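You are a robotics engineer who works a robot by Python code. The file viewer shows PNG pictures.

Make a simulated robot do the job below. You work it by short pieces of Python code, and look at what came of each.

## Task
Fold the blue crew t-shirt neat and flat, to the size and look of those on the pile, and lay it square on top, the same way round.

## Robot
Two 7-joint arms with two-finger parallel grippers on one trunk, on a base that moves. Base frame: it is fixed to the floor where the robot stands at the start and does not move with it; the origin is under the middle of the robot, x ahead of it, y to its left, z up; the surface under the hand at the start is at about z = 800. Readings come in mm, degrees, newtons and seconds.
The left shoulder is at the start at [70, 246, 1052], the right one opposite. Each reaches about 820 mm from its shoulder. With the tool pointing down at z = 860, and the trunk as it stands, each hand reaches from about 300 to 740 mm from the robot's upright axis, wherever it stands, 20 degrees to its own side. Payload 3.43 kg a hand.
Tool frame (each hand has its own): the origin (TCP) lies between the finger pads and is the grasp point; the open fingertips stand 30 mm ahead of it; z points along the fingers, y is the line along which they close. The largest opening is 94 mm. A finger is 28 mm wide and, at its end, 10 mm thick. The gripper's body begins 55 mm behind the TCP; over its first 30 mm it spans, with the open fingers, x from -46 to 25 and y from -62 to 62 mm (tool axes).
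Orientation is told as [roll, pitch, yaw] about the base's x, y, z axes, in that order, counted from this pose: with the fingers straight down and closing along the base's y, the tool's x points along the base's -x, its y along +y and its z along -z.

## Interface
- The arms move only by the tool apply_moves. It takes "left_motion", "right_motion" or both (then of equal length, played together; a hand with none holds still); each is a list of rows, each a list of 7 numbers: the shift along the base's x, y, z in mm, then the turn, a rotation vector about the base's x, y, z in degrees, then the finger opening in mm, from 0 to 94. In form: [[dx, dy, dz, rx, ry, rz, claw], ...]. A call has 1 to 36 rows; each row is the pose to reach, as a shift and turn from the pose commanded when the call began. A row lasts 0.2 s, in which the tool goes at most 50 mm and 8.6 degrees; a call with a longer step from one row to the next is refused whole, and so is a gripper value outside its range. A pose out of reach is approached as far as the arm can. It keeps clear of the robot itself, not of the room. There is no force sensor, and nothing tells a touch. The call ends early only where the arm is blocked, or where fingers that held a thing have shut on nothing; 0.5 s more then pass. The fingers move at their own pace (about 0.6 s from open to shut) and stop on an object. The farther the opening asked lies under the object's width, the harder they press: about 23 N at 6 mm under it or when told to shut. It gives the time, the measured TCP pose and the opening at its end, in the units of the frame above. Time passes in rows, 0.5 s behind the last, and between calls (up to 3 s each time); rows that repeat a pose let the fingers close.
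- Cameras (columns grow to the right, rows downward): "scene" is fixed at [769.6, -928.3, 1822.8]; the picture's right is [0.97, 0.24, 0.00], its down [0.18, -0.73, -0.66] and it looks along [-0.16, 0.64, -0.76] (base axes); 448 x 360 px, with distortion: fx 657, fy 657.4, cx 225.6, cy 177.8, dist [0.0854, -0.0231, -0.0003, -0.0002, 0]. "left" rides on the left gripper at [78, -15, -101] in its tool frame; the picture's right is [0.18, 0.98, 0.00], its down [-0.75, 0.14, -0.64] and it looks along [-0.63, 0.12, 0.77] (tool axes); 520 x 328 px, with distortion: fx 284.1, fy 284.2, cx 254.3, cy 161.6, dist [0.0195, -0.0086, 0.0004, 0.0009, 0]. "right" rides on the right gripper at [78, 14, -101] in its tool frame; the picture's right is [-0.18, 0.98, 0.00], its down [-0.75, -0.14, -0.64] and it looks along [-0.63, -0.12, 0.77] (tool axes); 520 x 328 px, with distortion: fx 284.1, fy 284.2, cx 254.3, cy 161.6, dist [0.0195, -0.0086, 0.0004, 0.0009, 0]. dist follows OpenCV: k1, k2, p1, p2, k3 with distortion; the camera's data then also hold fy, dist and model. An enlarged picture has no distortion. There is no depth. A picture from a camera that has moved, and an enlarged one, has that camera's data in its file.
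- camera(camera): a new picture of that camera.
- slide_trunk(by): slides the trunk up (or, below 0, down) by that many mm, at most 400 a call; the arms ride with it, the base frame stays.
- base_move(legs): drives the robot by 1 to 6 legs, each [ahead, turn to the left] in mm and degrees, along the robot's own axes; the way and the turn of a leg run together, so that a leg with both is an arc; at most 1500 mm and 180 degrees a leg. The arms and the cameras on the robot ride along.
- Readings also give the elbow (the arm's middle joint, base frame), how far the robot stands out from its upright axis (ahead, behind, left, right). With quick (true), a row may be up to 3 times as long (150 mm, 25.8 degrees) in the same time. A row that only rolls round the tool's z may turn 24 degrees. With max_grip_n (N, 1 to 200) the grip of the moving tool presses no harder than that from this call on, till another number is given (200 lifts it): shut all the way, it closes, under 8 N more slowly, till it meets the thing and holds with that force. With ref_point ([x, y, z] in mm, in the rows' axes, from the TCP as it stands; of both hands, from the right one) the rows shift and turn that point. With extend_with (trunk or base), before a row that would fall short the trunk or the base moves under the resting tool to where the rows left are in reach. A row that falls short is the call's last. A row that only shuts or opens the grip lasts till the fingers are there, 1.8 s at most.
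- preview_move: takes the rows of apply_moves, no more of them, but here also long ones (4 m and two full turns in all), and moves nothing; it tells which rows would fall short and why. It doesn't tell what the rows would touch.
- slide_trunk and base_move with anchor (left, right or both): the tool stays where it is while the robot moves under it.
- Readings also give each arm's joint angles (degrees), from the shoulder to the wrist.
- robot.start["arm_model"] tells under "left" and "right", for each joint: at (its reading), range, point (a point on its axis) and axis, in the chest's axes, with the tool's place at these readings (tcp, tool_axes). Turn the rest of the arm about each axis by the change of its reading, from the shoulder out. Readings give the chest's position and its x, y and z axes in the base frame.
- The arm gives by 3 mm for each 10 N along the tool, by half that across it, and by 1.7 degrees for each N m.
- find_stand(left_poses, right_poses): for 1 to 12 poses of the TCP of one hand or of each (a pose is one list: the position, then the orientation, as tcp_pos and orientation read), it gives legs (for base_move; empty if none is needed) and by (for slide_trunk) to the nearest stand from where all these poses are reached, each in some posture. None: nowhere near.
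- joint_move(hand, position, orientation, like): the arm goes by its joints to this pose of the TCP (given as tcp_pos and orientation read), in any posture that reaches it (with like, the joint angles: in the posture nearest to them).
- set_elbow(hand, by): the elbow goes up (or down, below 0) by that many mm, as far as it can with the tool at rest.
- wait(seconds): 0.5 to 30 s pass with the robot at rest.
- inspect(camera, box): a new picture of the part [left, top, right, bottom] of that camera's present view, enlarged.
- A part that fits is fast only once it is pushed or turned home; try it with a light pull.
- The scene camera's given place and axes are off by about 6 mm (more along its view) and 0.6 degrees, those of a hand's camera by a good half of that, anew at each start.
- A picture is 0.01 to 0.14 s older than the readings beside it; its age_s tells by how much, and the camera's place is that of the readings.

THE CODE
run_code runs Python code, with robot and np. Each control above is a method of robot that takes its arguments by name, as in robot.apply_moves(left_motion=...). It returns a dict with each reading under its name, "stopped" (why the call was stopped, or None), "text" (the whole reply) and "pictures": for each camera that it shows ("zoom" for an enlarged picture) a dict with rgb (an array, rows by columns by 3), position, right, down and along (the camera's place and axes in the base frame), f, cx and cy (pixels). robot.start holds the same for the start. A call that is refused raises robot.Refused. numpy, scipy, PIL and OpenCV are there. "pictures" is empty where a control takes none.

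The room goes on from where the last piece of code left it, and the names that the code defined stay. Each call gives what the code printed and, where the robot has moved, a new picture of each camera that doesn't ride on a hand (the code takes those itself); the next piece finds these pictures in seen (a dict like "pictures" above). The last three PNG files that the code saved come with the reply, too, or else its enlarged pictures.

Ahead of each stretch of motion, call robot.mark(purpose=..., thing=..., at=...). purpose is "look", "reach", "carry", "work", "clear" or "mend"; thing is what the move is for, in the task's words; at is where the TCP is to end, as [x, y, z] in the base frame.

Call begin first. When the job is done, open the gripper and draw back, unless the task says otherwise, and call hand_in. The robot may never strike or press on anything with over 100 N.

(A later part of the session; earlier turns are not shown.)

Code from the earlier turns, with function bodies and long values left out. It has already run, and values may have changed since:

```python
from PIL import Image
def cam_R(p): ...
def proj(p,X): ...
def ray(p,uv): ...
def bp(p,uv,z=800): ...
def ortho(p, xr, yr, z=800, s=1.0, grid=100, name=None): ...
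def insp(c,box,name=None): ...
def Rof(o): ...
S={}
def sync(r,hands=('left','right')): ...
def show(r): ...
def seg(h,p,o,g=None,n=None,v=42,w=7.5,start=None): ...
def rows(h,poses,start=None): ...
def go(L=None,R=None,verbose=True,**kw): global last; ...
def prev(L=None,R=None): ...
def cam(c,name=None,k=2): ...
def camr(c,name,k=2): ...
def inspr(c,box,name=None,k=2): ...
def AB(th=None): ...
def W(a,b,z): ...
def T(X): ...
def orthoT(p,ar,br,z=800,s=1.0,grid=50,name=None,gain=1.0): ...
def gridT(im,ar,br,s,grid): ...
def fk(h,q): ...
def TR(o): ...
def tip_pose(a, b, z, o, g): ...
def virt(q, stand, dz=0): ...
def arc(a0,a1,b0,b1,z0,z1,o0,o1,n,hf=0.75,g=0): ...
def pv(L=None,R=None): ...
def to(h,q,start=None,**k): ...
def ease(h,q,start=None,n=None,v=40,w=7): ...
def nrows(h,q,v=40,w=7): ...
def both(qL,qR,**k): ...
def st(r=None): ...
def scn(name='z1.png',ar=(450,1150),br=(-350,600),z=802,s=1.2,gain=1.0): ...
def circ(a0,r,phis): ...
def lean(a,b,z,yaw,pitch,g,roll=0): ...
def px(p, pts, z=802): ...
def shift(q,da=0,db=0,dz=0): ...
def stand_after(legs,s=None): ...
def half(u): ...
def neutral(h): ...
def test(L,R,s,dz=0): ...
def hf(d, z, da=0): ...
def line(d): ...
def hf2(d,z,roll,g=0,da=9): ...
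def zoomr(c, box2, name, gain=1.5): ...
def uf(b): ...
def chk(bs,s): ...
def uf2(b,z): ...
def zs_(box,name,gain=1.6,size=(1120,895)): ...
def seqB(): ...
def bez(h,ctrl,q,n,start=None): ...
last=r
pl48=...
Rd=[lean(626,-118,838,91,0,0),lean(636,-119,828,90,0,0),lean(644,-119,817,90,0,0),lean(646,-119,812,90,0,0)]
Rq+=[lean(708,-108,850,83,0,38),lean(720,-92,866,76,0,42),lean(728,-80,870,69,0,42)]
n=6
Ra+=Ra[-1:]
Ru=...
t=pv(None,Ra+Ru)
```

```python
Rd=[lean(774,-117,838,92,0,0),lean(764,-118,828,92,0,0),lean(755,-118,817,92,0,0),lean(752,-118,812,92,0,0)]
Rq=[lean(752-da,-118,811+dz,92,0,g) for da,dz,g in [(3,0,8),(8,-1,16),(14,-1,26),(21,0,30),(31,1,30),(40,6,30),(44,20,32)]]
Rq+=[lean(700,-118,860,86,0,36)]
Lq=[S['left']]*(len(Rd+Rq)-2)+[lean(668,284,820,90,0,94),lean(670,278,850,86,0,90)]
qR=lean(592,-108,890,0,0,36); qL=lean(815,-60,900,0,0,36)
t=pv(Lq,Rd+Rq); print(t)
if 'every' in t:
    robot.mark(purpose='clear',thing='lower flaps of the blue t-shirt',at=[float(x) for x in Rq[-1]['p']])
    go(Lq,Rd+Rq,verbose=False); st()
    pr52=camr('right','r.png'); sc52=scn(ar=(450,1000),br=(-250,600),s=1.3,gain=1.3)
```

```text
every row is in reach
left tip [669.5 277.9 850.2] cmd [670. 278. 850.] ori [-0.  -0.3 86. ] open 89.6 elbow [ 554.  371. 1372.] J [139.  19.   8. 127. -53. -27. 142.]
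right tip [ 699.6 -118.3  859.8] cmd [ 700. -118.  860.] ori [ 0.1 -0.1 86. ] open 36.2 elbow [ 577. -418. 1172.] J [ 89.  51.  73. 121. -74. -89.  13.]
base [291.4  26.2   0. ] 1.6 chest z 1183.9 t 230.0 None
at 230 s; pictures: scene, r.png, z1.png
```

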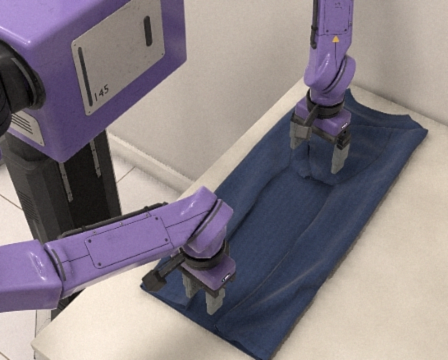

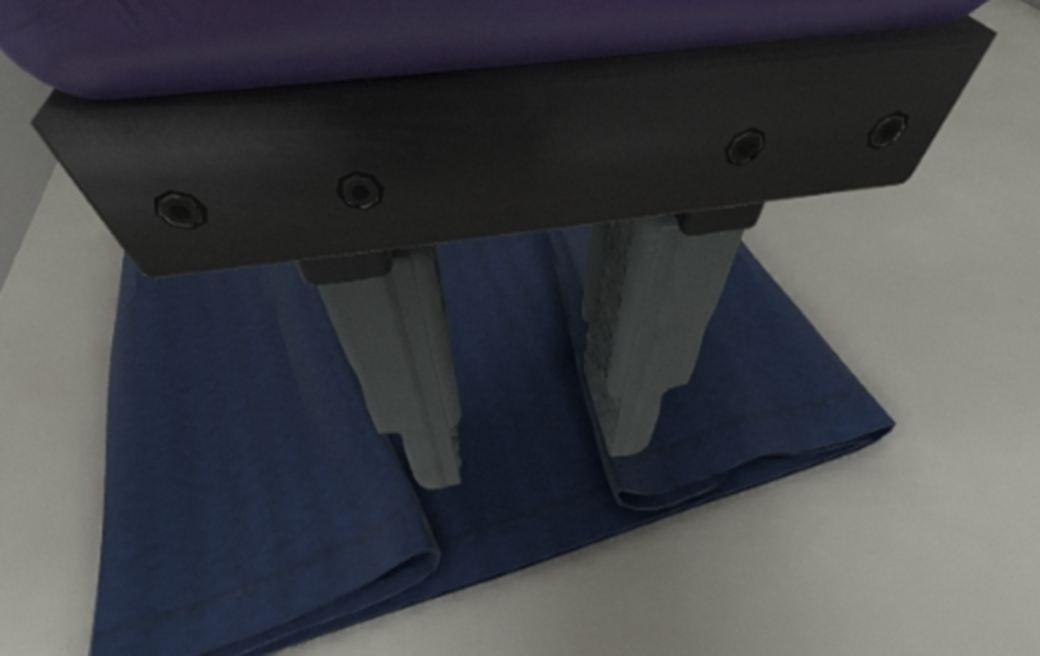

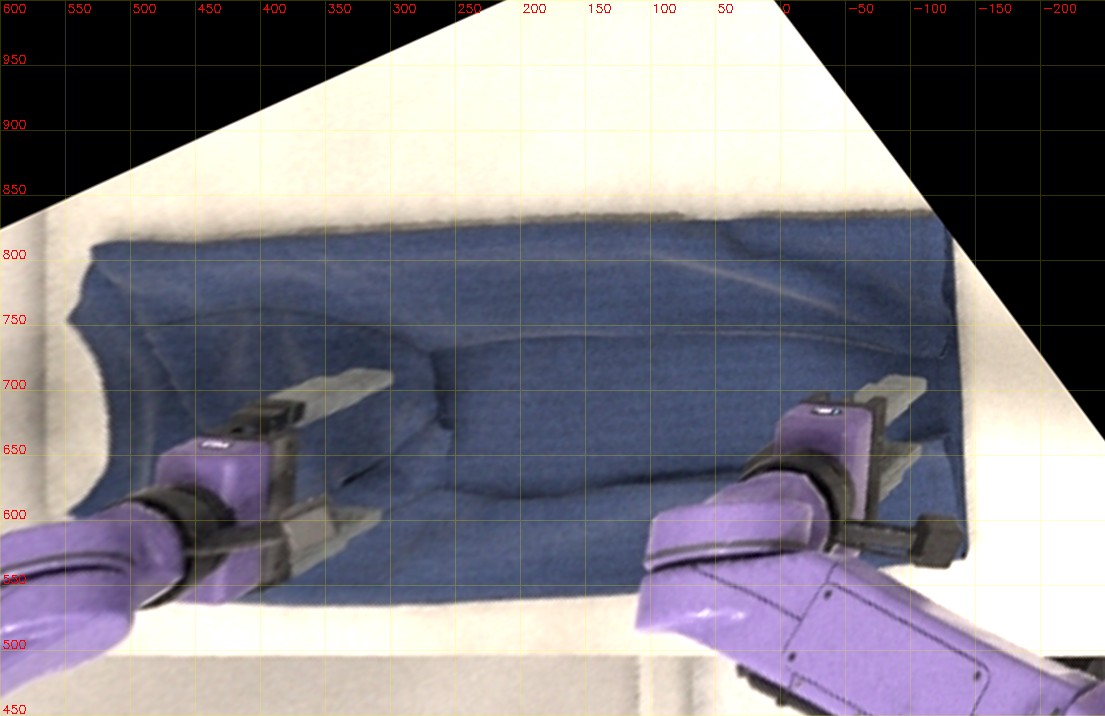

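```python
legs=[[0,-30]]; s=stand_after(legs); print(s)
qR=virt(lean(592,-112,885,2,0,34),s); qL=virt(lean(815,-100,885,2,0,34),s)
n=13
L=bez('left',W(780,250,940),qL,n); R=bez('right',W(630,-80,940),qR,n)
t=pv(L,R); print(t)
def rowcheck(h,ps):
    prevq=S[h]; m=(0,0)
    for q in ps:
        m=(max(m[0],np.linalg.norm(q['p']-prevq['p'])),max(m[1],np.degrees((q['R']*prevq['R'].inv()).magnitude()))); prevq=q
    return np.round(m,1)
print(rowcheck('left',L),rowcheck('right',R))
if 'every' in t:
    robot.mark(purpose='reach',thing='hem corners of the blue t-shirt',at=[float(x) for x in W(815,-100,915)])
    go(L,R,verbose=False)
    r=robot.base_move(legs=legs); last=r; sync(r); st()
    pl53=camr('left','l.png'); pr53=camr('right','r.png')
    i1=orthoT(pl53,(750,900),(-170,0),z=805,s=3.2,grid=10,gain=1.3);i2=orthoT(pr53,(540,690),(-170,0),z=805,s=3.2,grid=10,gain=2)
    Image.fromarray(np.hstack([i1,i2])).save('z1.png')
```

```text
(np.float64(291.4), np.float64(26.2), -28.4)
every row is in reach
[18.1  5.4] [20.   5.4]
left tip [814.8 -97.3 885.3] cmd [814.8 -97.3 885.3] ori [-0.1  0.   2.1] open 33.6 elbow [ 731.  162. 1302.] J [120.  20.  37.  94. -41. -60.  95.]
right tip [ 592.3 -110.4  884.9] cmd [ 592.3 -110.4  884.9] ori [0.  0.  2.4] open 33.3 elbow [ 464. -403. 1208.] J [ 96.  16.  72. 116. -67. -86.  94.]
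base [289.6  25.9   0. ] -28.2 chest z 1184.5 t 235.5 None
at 235 s; pictures: scene, l.png, r.png, z1.png
```

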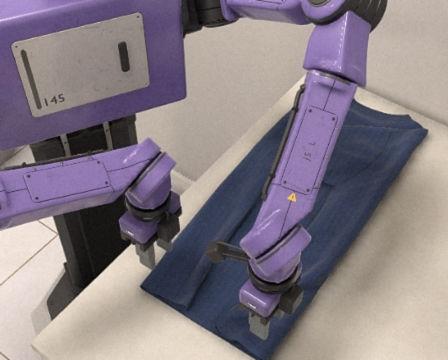

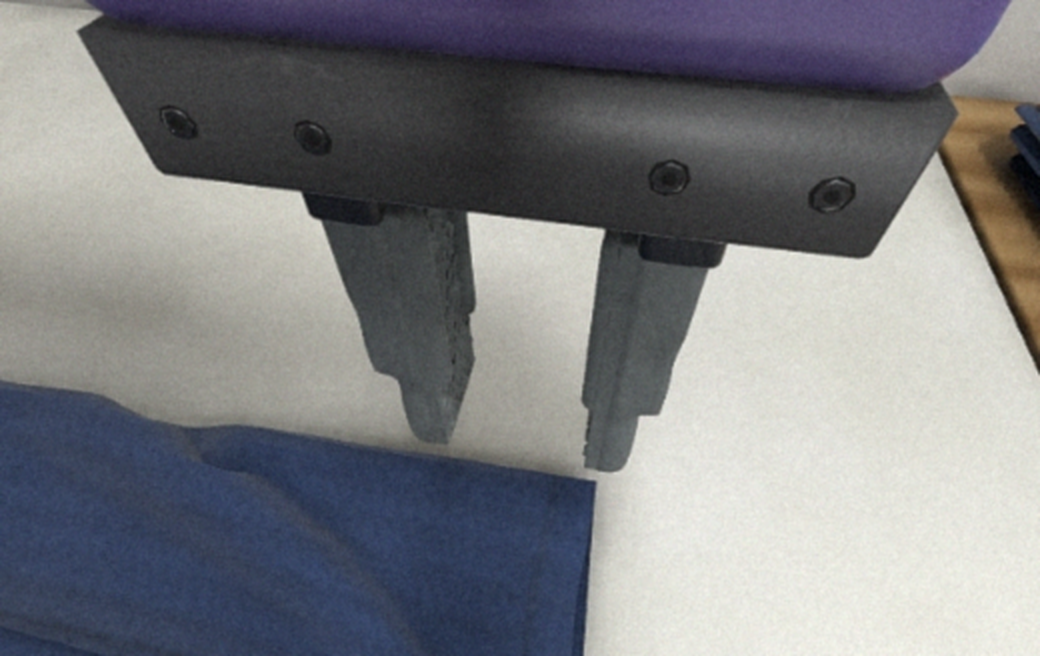

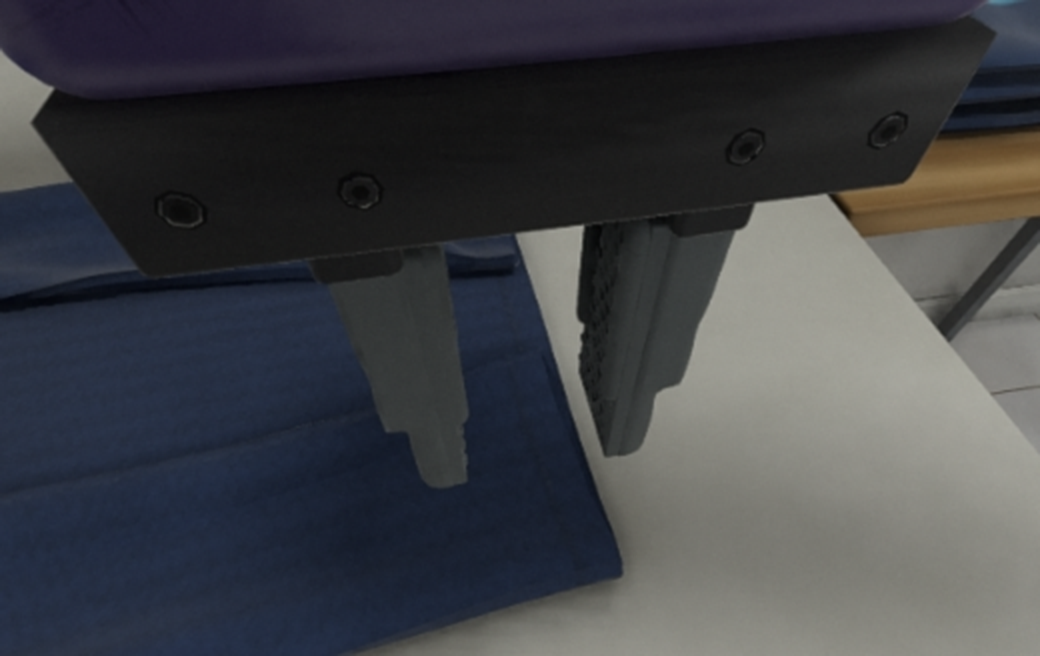

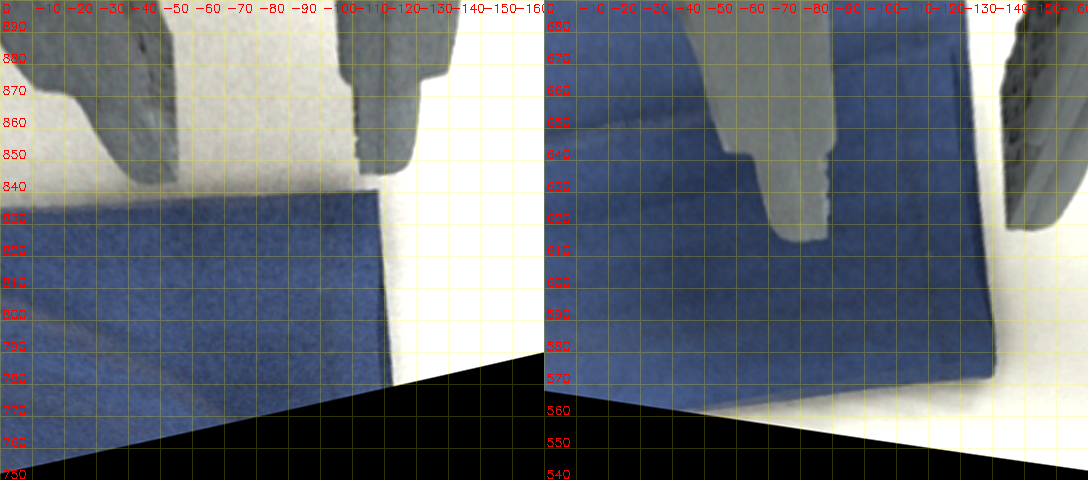

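```python
SK=4.2
e_=np.array([-np.sin(np.radians(SK)),np.cos(np.radians(SK))]); f_=np.array([e_[1],-e_[0]])
HL=np.array([823,-119.5]); HR=np.array([589,-139.5])
def hp(y,z,g=0,roll=0,x=0,dyL=0,dyR=0):
    l=HL+e_*(y+dyL)+f_*x; r_=HR+e_*(y+dyR)+f_*x
    return lean(l[0],l[1],z,SK,0,g,roll=roll),lean(r_[0],r_[1],z,SK,0,g,roll=roll)
def pair(ps): return [p[0] for p in ps],[p[1] for p in ps]
ps=[hp(24,850,36),hp(23,822,36),hp(23,810,36),hp(23,803.3,36)]
n=7
ps+=[hp(23+15*i/n,803.3,36*(1-i/n)) for i in range(1,n+1)]; ps+=ps[-1:]
pd=[hp(y,z) for y,z in ((35,808),(24,811),(6,812),(-16,812),(-38,812),(-56,812),(-68,812),(-74,812))]
t=pv(*pair(ps+pd)); print(t)
if 'every' in t:
    robot.mark(purpose='work',thing='pinch the hem of the blue t-shirt and draw the strip clear of the wall',at=[float(x) for x in pd[-1][0]['p']])
    go(*pair(ps),verbose=False); st()
    if last['left_opening']>3 and last['right_opening']>3:
        go(*pair(pd),verbose=False); st()
    pl54=camr('left','l.png'); pr54=camr('right','r.png'); sc54=scn(ar=(450,1000),br=(-300,550),s=1.3,gain=1.3)
```

```text
every row is in reach
left tip [820.1 -82.  804.9] cmd [820.2 -81.6 803.3] ori [-0.3  0.   4.3] open 4.1 elbow [ 743.  147. 1259.] J [110.  18.  33.  90. -48. -50.  94.]
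right tip [ 585.6 -101.5  804.9] cmd [ 586.2 -101.6  803.3] ori [-0.  -0.1  4.2] open 1.7 elbow [ 475. -388. 1159.] J [ 87.  12.  65. 111. -80. -80.  93.]
base [289.6  25.9   0. ] -28.2 chest z 1185.1 t 238.5 None
at 239 s; pictures: scene, l.png, r.png, z1.png
```

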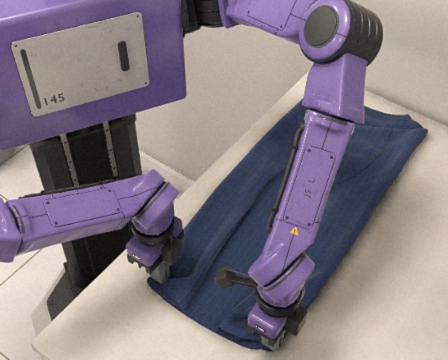

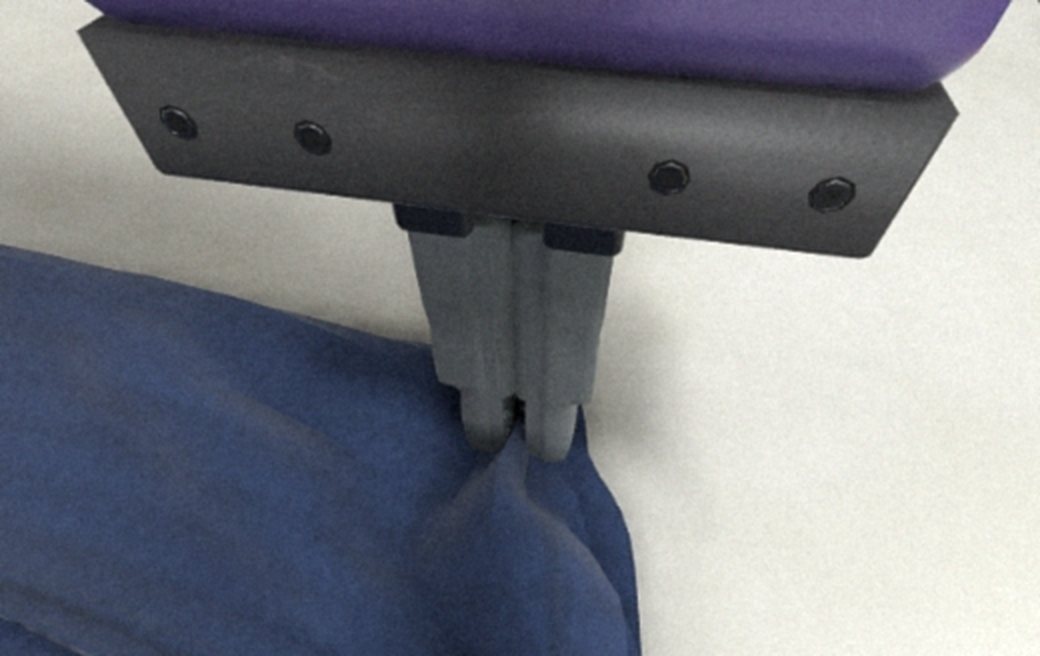

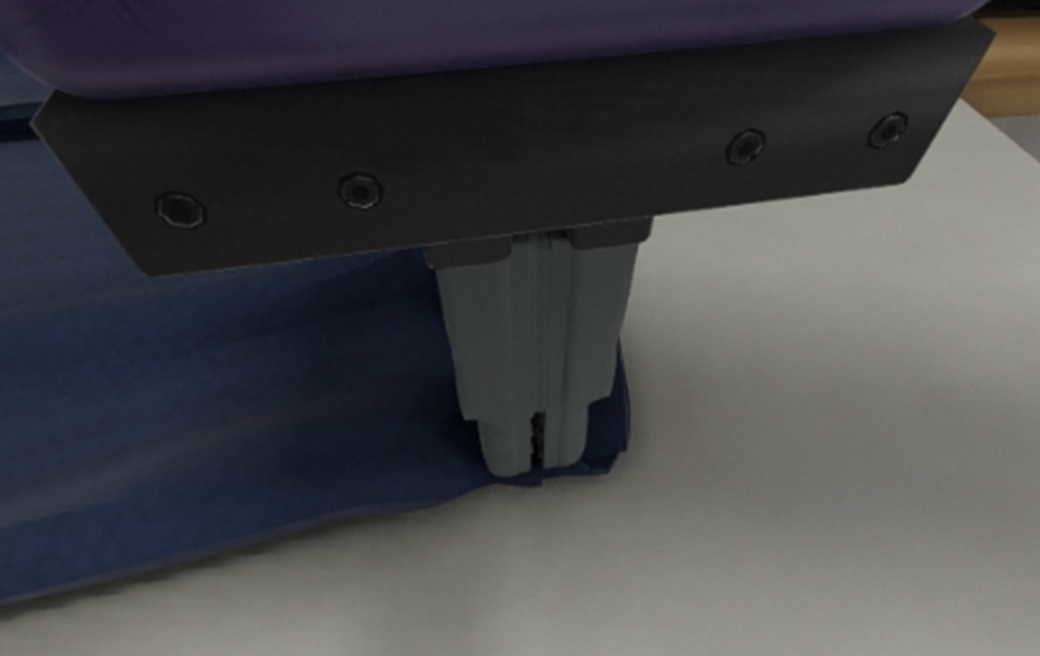

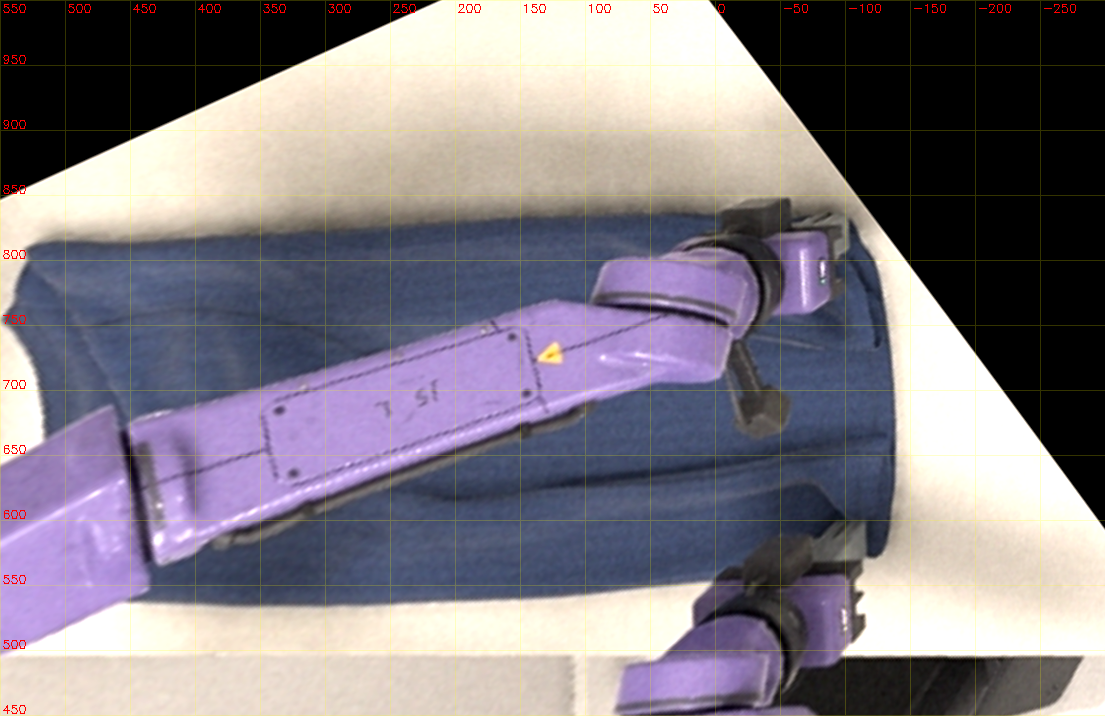

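```python
zoomr('right',(420,380,680,540),'z2.png',2.8); zoomr('left',(400,360,700,560),'z3.png',1.6)
zs_([130,255,200,311],'z1.png',1.8)
```

```text
at 239 s; pictures: z2.png, z3.png, z1.png
```

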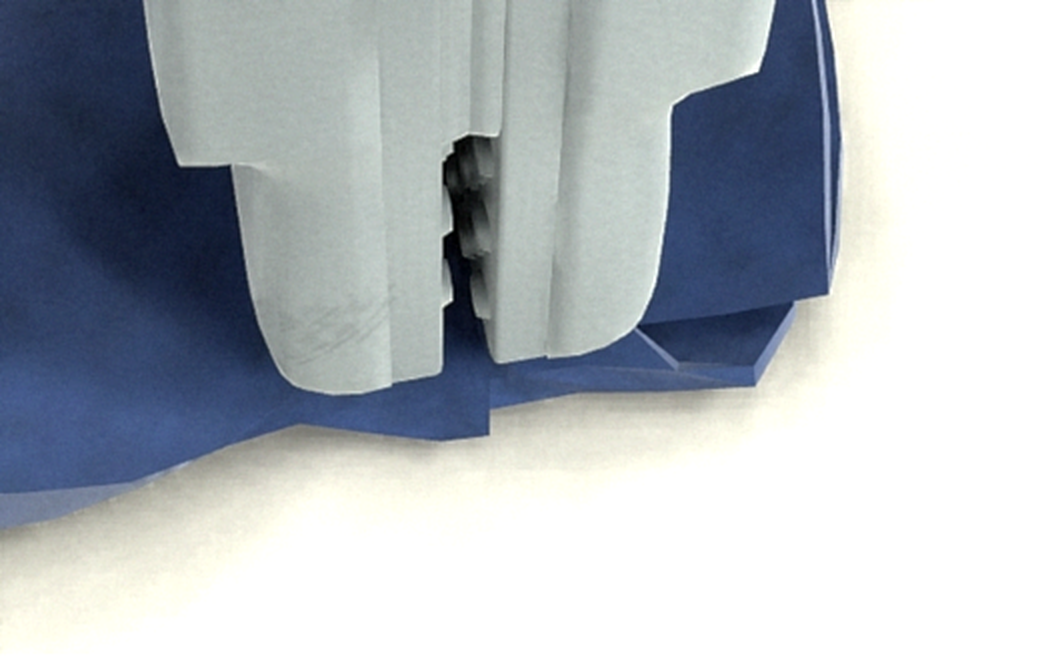

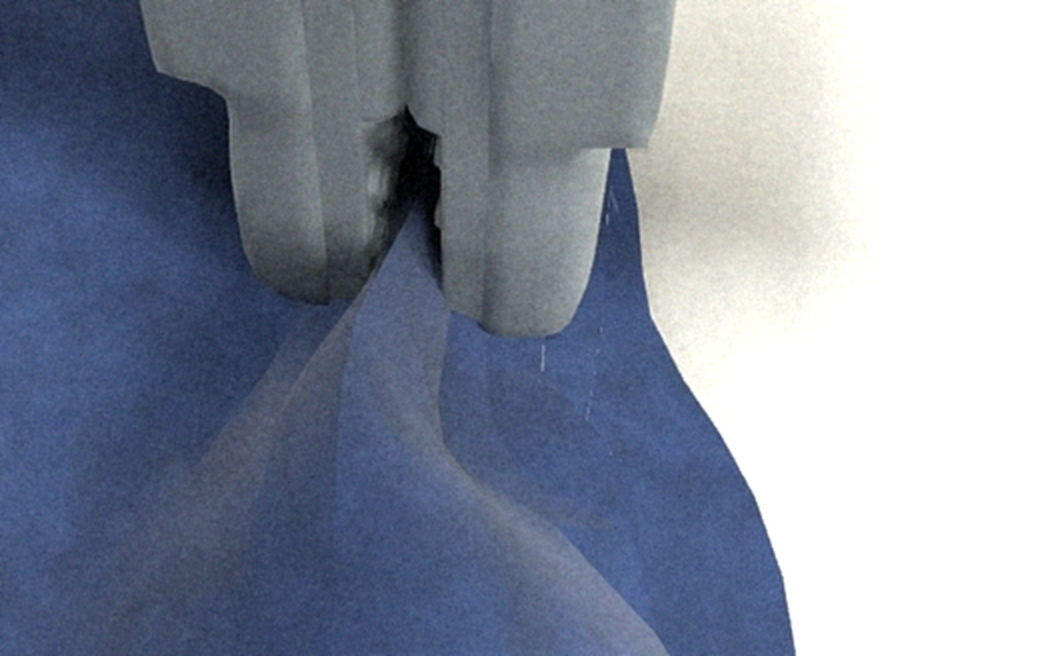

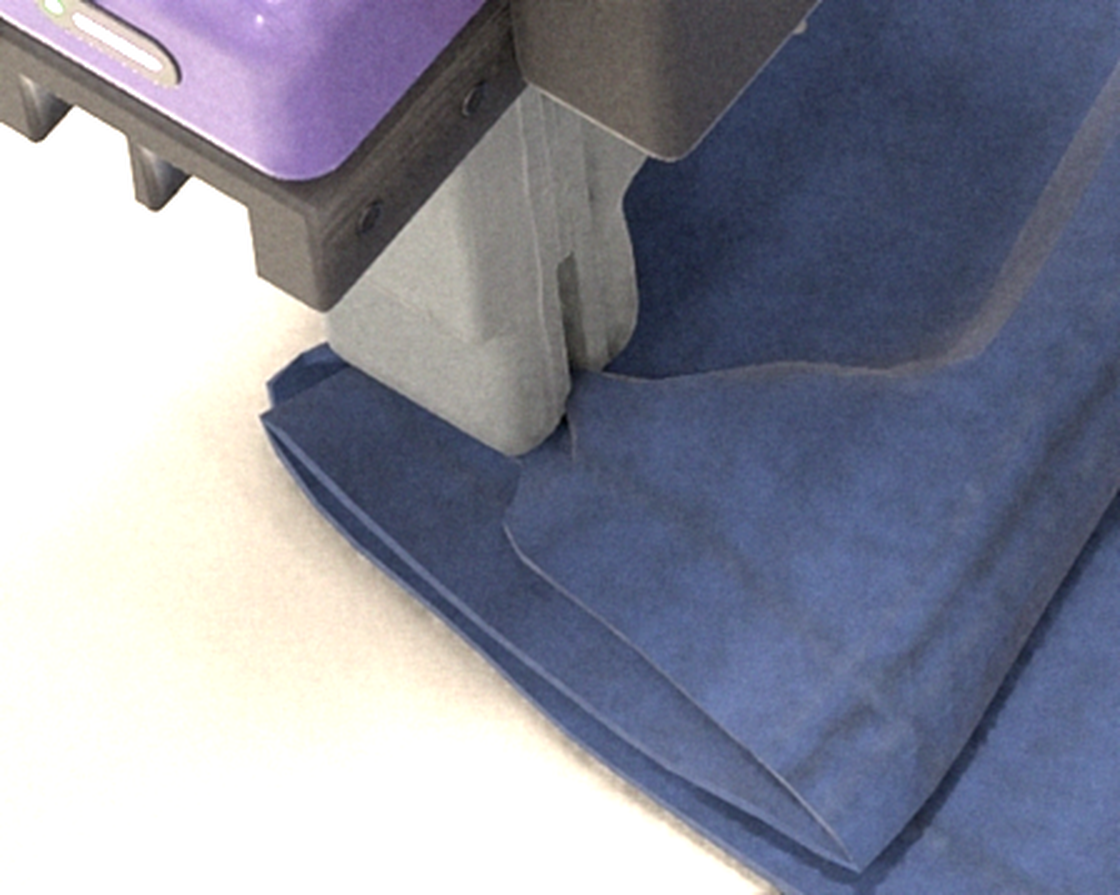

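```python
n=5
R=[hp(38-16*i/n,804,6+30*i/n)[1] for i in range(1,n+1)]
R+=[hp(23,815,40)[1],hp(31,815,46)[1],hp(32,808,46)[1],hp(32,802.3,46)[1]]
robot.mark(purpose='mend',thing='pinch the near hem corner of the blue t-shirt again',at=[float(x) for x in R[-1]['p']])
go(None,R,verbose=False); st()
zoomr('right',(340,360,760,560),'z1.png',2.8)
n=9
R=[hp(32+19*i/n,802.3,46*(1-i/n))[1] for i in range(1,n+1)]; R+=R[-1:]
go(None,R,verbose=False); st()
zoomr('right',(420,380,680,540),'z2.png',2.8); zs_([130,255,200,311],'z3.png',1.8)
```

```text
left tip [820.  -82.1 805. ] cmd [820.2 -81.6 803.3] ori [-0.3  0.   4.3] open 4.1 elbow [ 743.  147. 1259.] J [110.  18.  33.  90. -48. -50.  94.]
right tip [ 586.7 -107.3  804.7] cmd [ 586.7 -107.6  802.3] ori [-0.1 -0.1  4.3] open 46.4 elbow [ 471. -393. 1156.] J [ 87.  13.  66. 111. -80. -80.  92.]
base [289.6  25.9   0. ] -28.2 chest z 1184.9 t 240.9 None
left tip [820.  -82.1 805. ] cmd [820.2 -81.6 803.3] ori [-0.3  0.   4.3] open 4.1 elbow [ 743.  147. 1259.] J [110.  18.  33.  90. -48. -50.  94.]
right tip [585.3 -88.8 804.8] cmd [585.3 -88.6 802.3] ori [-0.1 -0.4  4.3] open 7.0 elbow [ 480. -379. 1156.] J [ 87.  10.  66. 110. -80. -80.  94.]
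base [289.6  25.9   0. ] -28.2 chest z 1184.7 t 243.2 None
at 244 s; pictures: scene, z1.png, z2.png, z3.png
```

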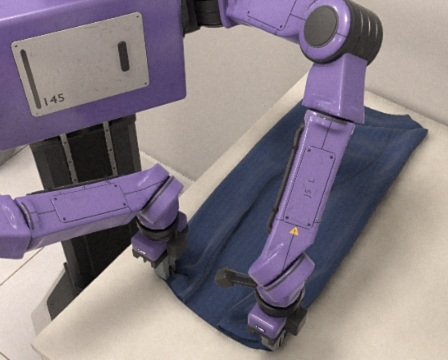

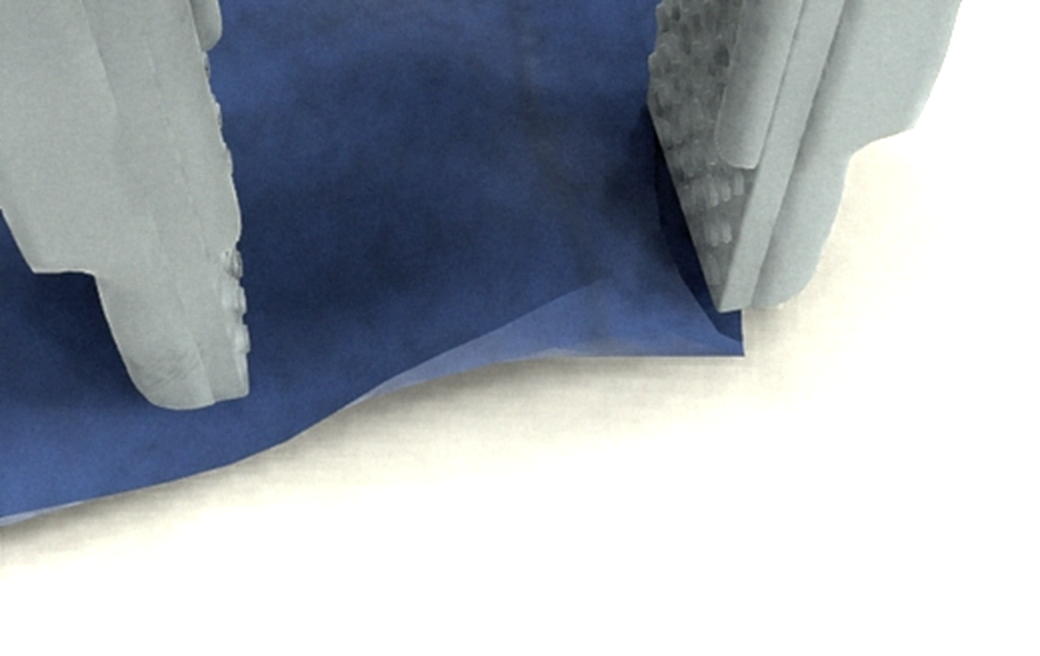

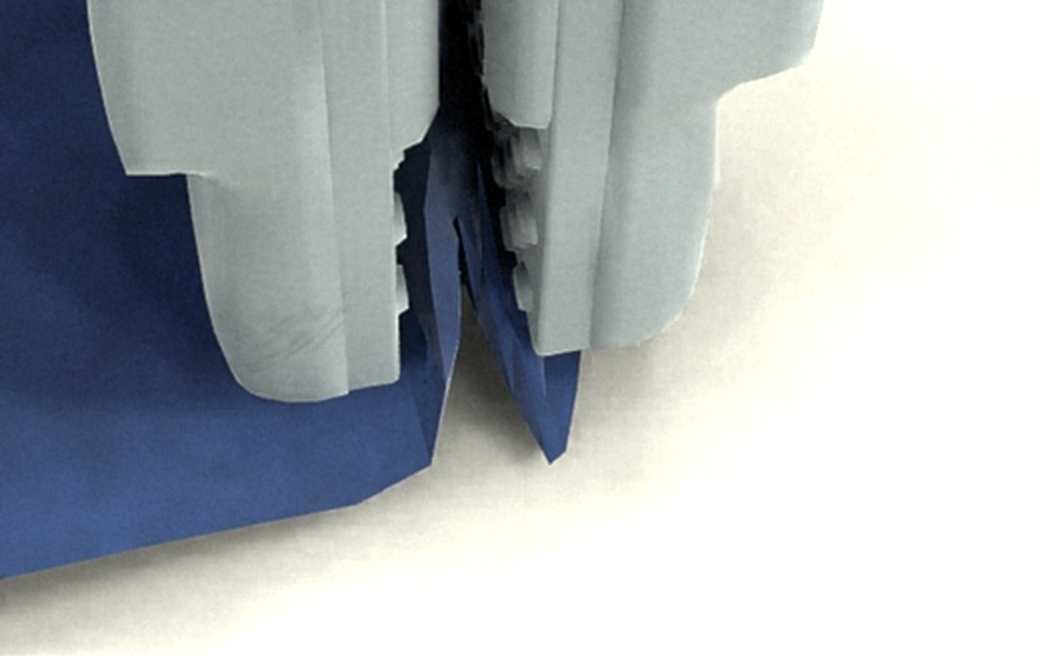

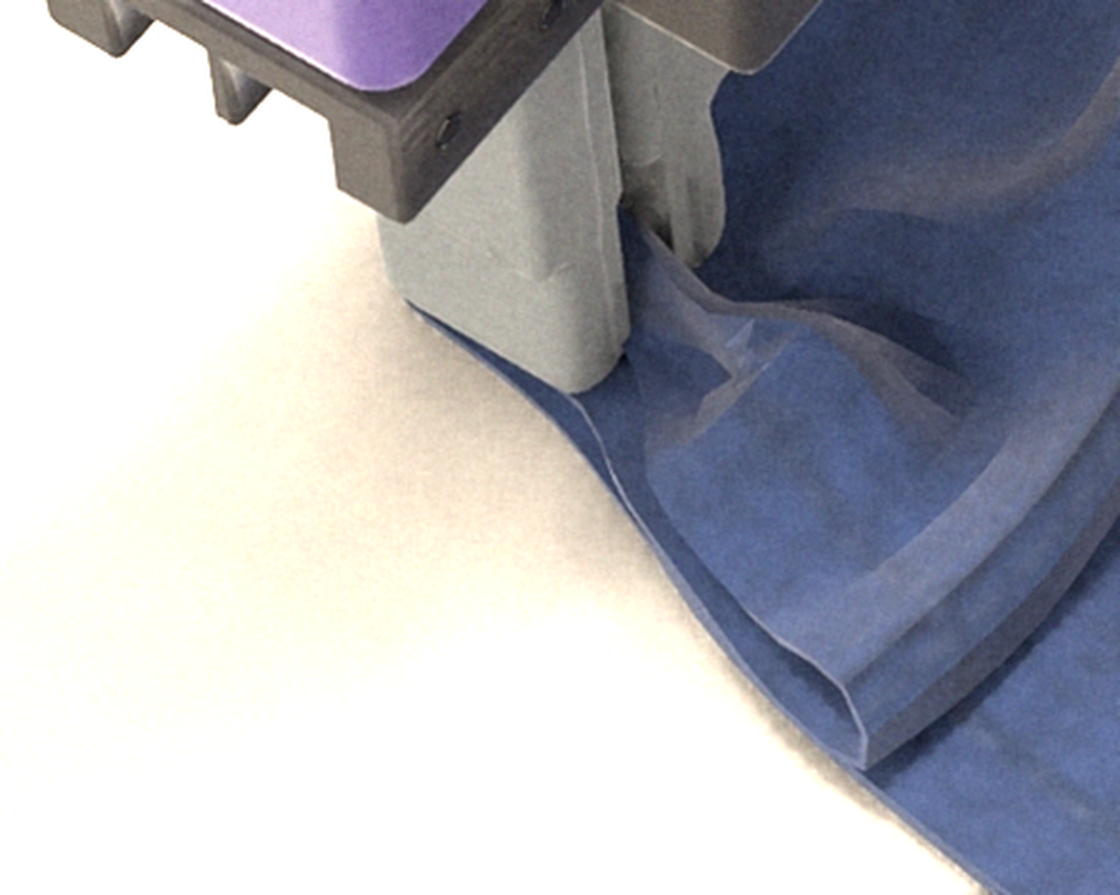

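```python
pd=[hp(y,z,dyR=13) for y,z in ((35,808),(24,811),(6,812),(-16,812),(-38,812),(-56,812),(-68,812),(-74,812))]
robot.mark(purpose='work',thing='draw the strip of the blue t-shirt clear of the wall',at=[float(x) for x in pd[-1][0]['p']])
t=pv(*pair(pd)); print(t)
if 'every' in t:
    go(*pair(pd),verbose=False); st()
    pl55=camr('left','l.png'); pr55=camr('right','r.png'); sc55=scn(ar=(450,1000),br=(-300,550),s=1.3,gain=1.3)
```

```text
every row is in reach
left tip [ 828.2 -193.8  812. ] cmd [ 828.4 -193.3  812. ] ori [-0.2  0.   4.3] open 3.8 elbow [ 721.   69. 1212.] J [100.   3.  41.  64. -36. -64.  94.]
right tip [ 593.2 -200.2  812.4] cmd [ 593.5 -200.3  812. ] ori [ 0.  -0.2  4.3] open 7.0 elbow [ 417. -451. 1171.] J [ 90.  29.  64. 115. -80. -78.  78.]
base [289.6  25.9   0. ] -28.2 chest z 1183.7 t 247.0 None
at 247 s; pictures: scene, l.png, r.png, z1.png
```

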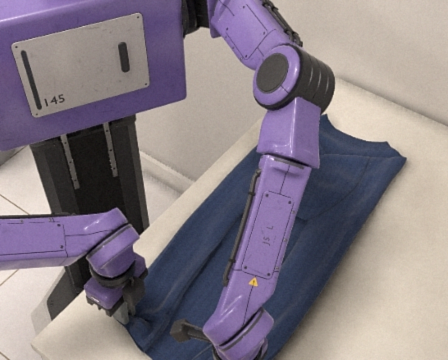

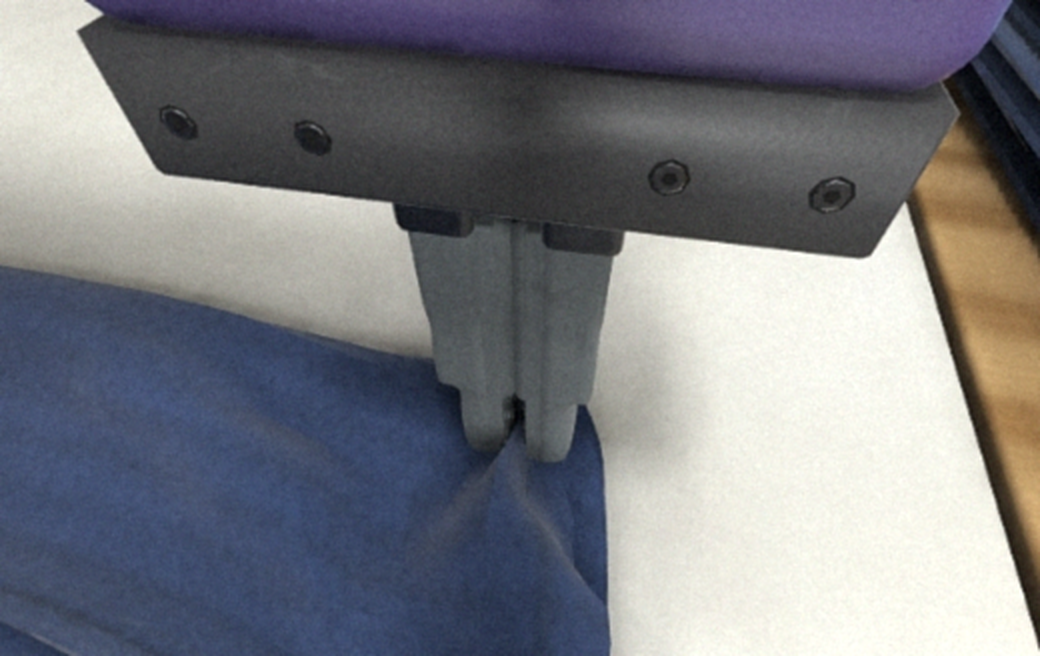

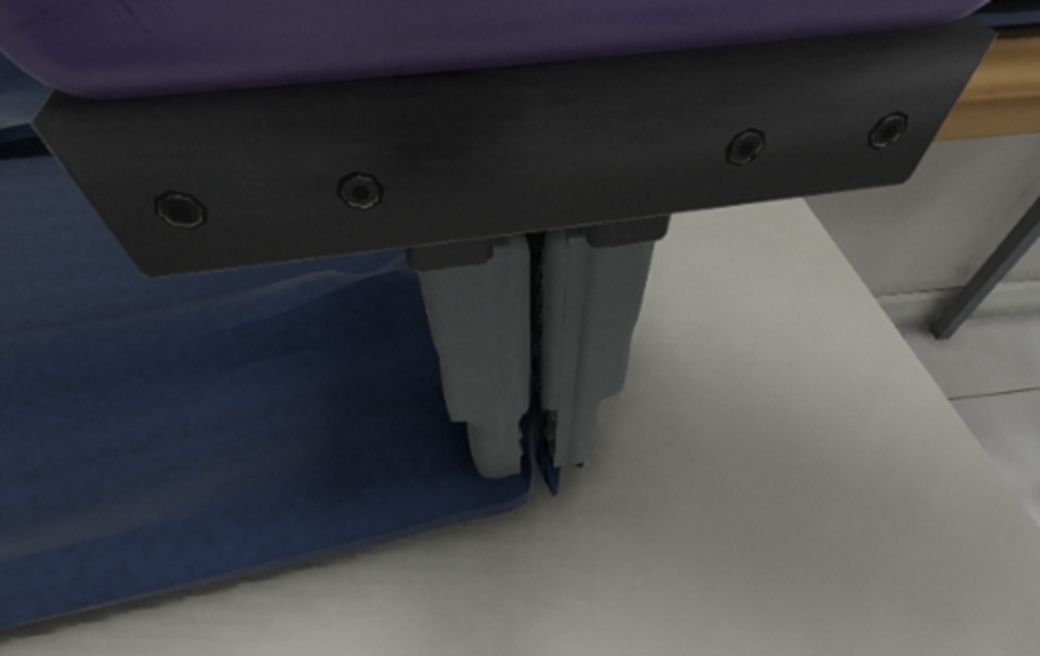

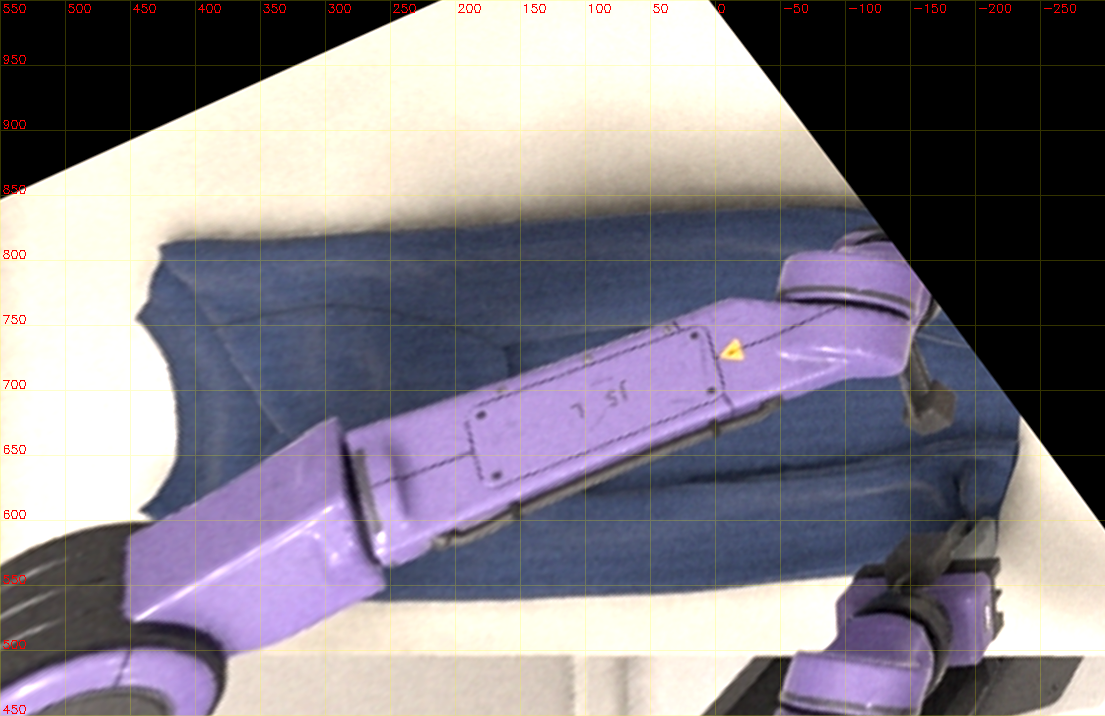

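```python
import inspect
st()
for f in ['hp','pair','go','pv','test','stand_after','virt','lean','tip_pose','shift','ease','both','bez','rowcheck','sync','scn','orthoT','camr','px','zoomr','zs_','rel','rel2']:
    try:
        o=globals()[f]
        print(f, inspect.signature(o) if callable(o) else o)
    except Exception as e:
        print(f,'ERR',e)
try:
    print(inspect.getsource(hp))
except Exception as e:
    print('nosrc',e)
print(S)
```

```text
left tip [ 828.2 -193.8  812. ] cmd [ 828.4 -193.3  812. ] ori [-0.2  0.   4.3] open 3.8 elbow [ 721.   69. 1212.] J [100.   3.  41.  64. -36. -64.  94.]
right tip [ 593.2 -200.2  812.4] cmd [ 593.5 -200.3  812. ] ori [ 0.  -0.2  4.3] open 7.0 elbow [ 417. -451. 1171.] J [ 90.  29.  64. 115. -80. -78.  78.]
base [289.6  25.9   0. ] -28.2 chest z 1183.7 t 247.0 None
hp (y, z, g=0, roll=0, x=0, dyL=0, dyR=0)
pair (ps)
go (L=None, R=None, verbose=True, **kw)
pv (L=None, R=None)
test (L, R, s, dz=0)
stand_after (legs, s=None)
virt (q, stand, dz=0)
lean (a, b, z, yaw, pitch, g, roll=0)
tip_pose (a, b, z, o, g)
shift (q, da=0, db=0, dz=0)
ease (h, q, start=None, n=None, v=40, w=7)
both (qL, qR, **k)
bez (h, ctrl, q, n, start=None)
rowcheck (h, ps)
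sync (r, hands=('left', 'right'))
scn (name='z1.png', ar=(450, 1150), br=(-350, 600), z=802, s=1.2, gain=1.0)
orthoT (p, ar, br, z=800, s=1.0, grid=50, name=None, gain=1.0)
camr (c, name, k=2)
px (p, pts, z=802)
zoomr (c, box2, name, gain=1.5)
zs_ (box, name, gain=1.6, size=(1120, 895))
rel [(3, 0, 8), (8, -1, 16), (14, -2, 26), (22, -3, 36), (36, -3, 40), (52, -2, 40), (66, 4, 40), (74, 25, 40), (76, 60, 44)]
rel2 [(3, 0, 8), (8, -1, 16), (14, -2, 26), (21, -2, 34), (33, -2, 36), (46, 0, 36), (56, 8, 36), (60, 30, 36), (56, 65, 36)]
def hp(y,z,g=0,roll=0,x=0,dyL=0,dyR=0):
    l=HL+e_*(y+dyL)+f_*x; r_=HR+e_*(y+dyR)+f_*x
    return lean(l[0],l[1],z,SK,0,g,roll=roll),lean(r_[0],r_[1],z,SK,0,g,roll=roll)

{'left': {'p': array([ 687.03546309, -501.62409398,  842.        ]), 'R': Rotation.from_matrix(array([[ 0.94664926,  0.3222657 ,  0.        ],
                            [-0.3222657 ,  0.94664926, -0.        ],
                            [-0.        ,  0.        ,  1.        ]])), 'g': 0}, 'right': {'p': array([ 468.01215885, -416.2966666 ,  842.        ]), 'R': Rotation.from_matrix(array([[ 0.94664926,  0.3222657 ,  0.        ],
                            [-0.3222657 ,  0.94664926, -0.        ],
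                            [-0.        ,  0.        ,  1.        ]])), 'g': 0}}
at 247 s; pictures: none, as the robot has not moved
```

```python
scn('z1.png')
camr('left','l.png'); camr('right','r.png')
```

```text
at 247 s; pictures: z1.png, l.png, r.png
```

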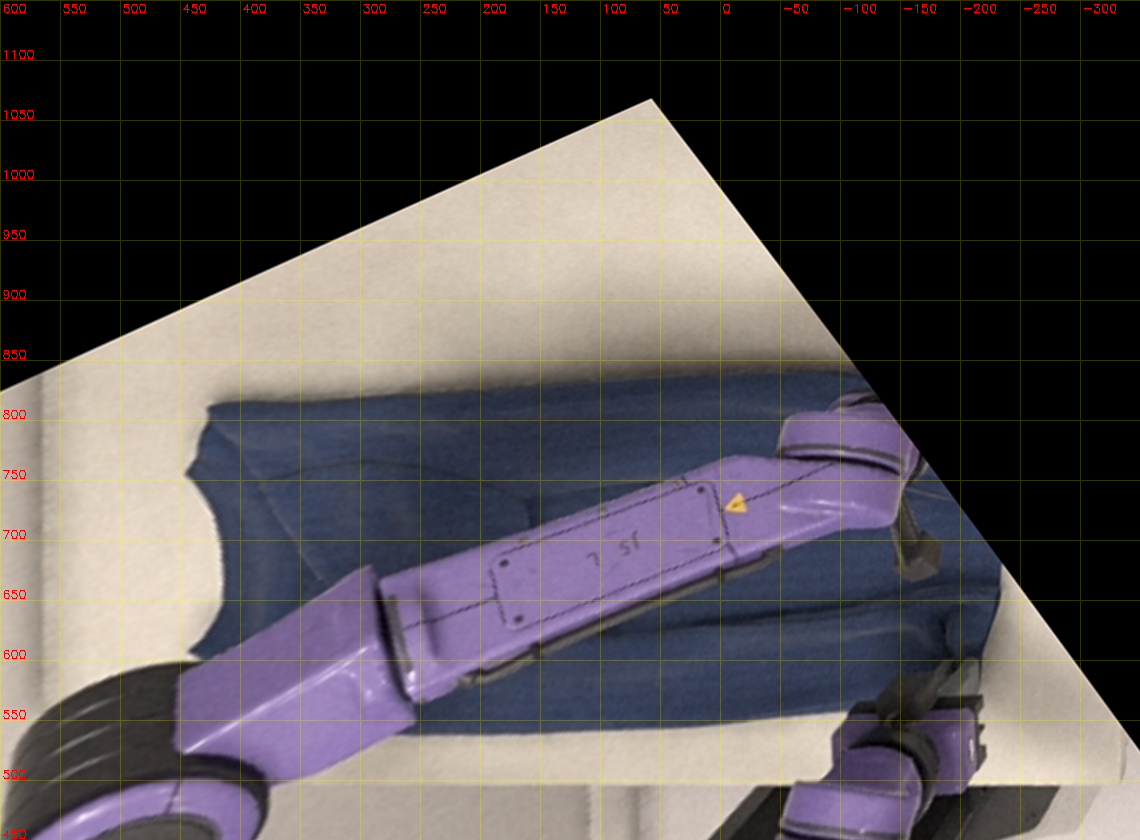

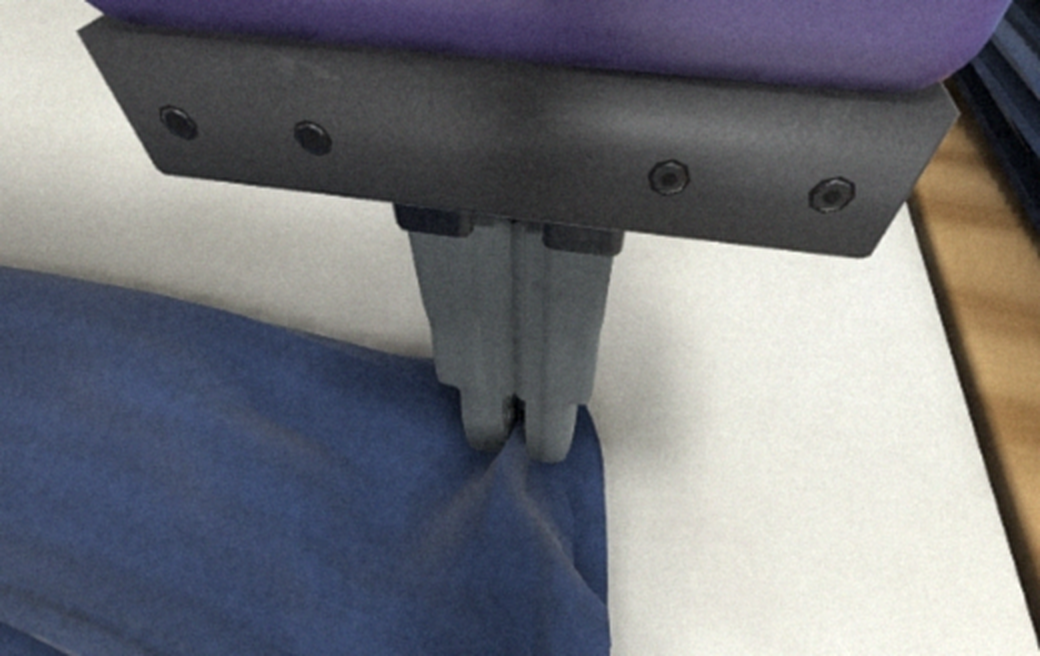

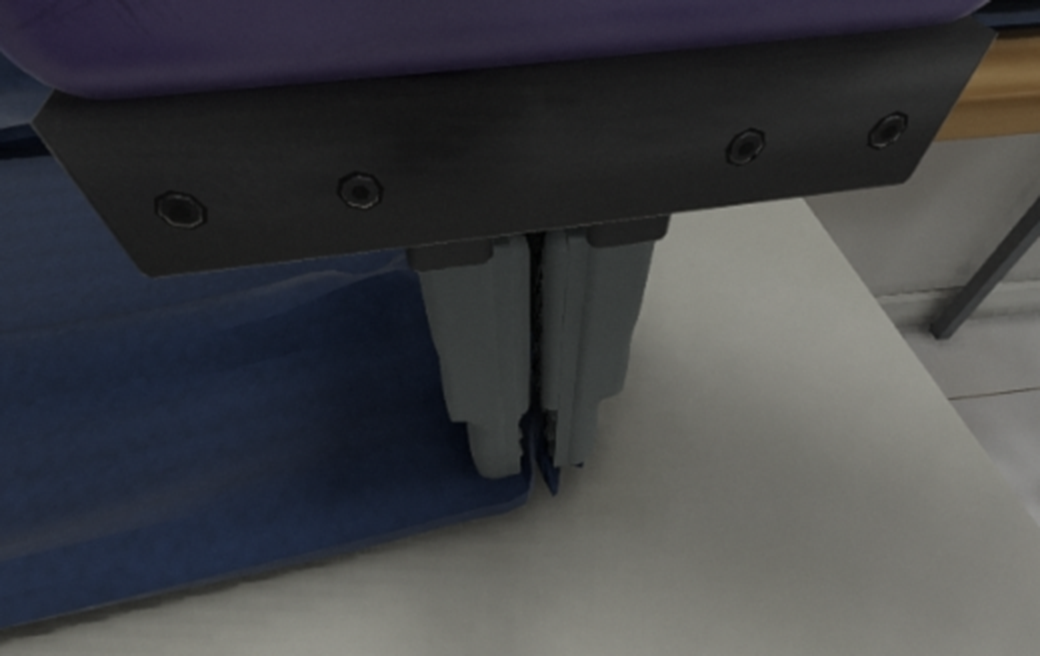

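```python
print(e_,f_)
def path(y):
    # z along the fold path for the left pinch's y
    up=812+(y+74)*0.95
    dn=805+ (509+8-y) + 14*np.clip((509-y)/150,0,1)
    return min(up,dn,1080)
def hq(y,g=0):
    u=np.clip((y+74)/583,0,1)
    return hp(y,path(y),g=g,dyR=13-26*u)
ys=list(range(-60,511,30))
print([(y,round(path(y))) for y in ys])
s0=stand_after([]); print(s0)
for legs in ([],[[0,20]],[[0,28]],[[0,35]],[[0,45]],[[0,55]]):
    s=stand_after(legs)
    L,R=pair([hq(y) for y in ys])
    print(s,test(L,R,s))
```

```text
[-0.0732382   0.99731448] [0.99731448 0.0732382 ]
[(-60, 825), (-30, 854), (0, 882), (30, 911), (60, 939), (90, 968), (120, 996), (150, 1025), (180, 1053), (210, 1080), (240, 1080), (270, 1066), (300, 1036), (330, 1006), (360, 976), (390, 943), (420, 910), (450, 878), (480, 845), (510, 812)]
(np.float64(289.6), np.float64(25.9), -28.2)
(np.float64(289.6), np.float64(25.9), -28.2) r 11, 12, 13, 14, 15, 16, 17, 18, 19, 20, 21 the arm would meet the robot 9.0
(np.float64(289.6), np.float64(25.9), -8.2) l 2 the arm would meet the robot 16.0 | r 17, 18, 19, 20, 21 joint 2 at its end (1 is at  44.0
(np.float64(289.6), np.float64(25.9), -0.2) l 2, 3 the arm would meet the robot 65.0 | r 18, 19, 20, 21 joint 2 at its end (1 is at  25.0
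(np.float64(289.6), np.float64(25.9), 6.8) l 2, 3, 4, 5 joint 2 at its end (1 is at  108.0 | r 2, 3, 4, 5, 6, 7, 8, 9, 10, 11, 12, 19, 20, 21 joint 4 at its end (1 is at  11.0
(np.float64(289.6), np.float64(25.9), 16.8) l 2, 3, 4, 5, 6, 7 joint 2 at its end (1 is at  166.0 | r 2, 3, 4, 5, 6, 7, 8, 9, 10, 11, 12, 13, 21 joint 4 at its end (1 is at  97.0
(np.float64(289.6), np.float64(25.9), 26.8) l 2, 3, 4, 5, 6, 7, 8, 9, 10, 11 joint 2 at its end (1 is at  227.0 | r 2, 3, 4, 5, 6, 7, 8, 9, 10, 11, 12, 13 joint 4 at its end (1 is at  172.0
at 247 s; pictures: scene
```

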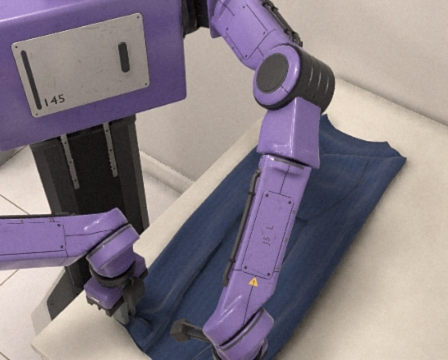

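```python
ys=[-70,-60,-44,-24,0,26,52,78,102,122,136,142]
L,R=pair([hq(y) for y in ys])
print(rowcheck('left',L),rowcheck('right',R),pv(L,R))
robot.mark(purpose='work',thing='blue t-shirt: fold the hem up to the shoulders',at=L[-1]['p'].tolist())
r=go(L,R,verbose=False); st()
zs_([0,0,448,360],'z1.png',1.3)
camr('left','l.png'); camr('right','r.png')
```

```text
[35.9  0. ] [35.  0.] every row is in reach
left tip [ 812.4   21.8 1017.2] cmd [ 812.6   22.1 1017.2] ori [-0.2  0.   4.3] open 3.8 elbow [ 679.  305. 1362.] J [148.  42.  29. 113. -34. -77.  95.]
right tip [ 578.6    5.3 1016.9] cmd [ 578.4    5.5 1017.2] ori [-0.1 -0.2  4.3] open 7.0 elbow [ 490. -313. 1295.] J [113.  -2.  86. 108. -42. -94. 103.]
base [289.6  25.9   0. ] -28.2 chest z 1184.7 t 250.1 None
at 250 s; pictures: scene, z1.png, l.png, r.png
```

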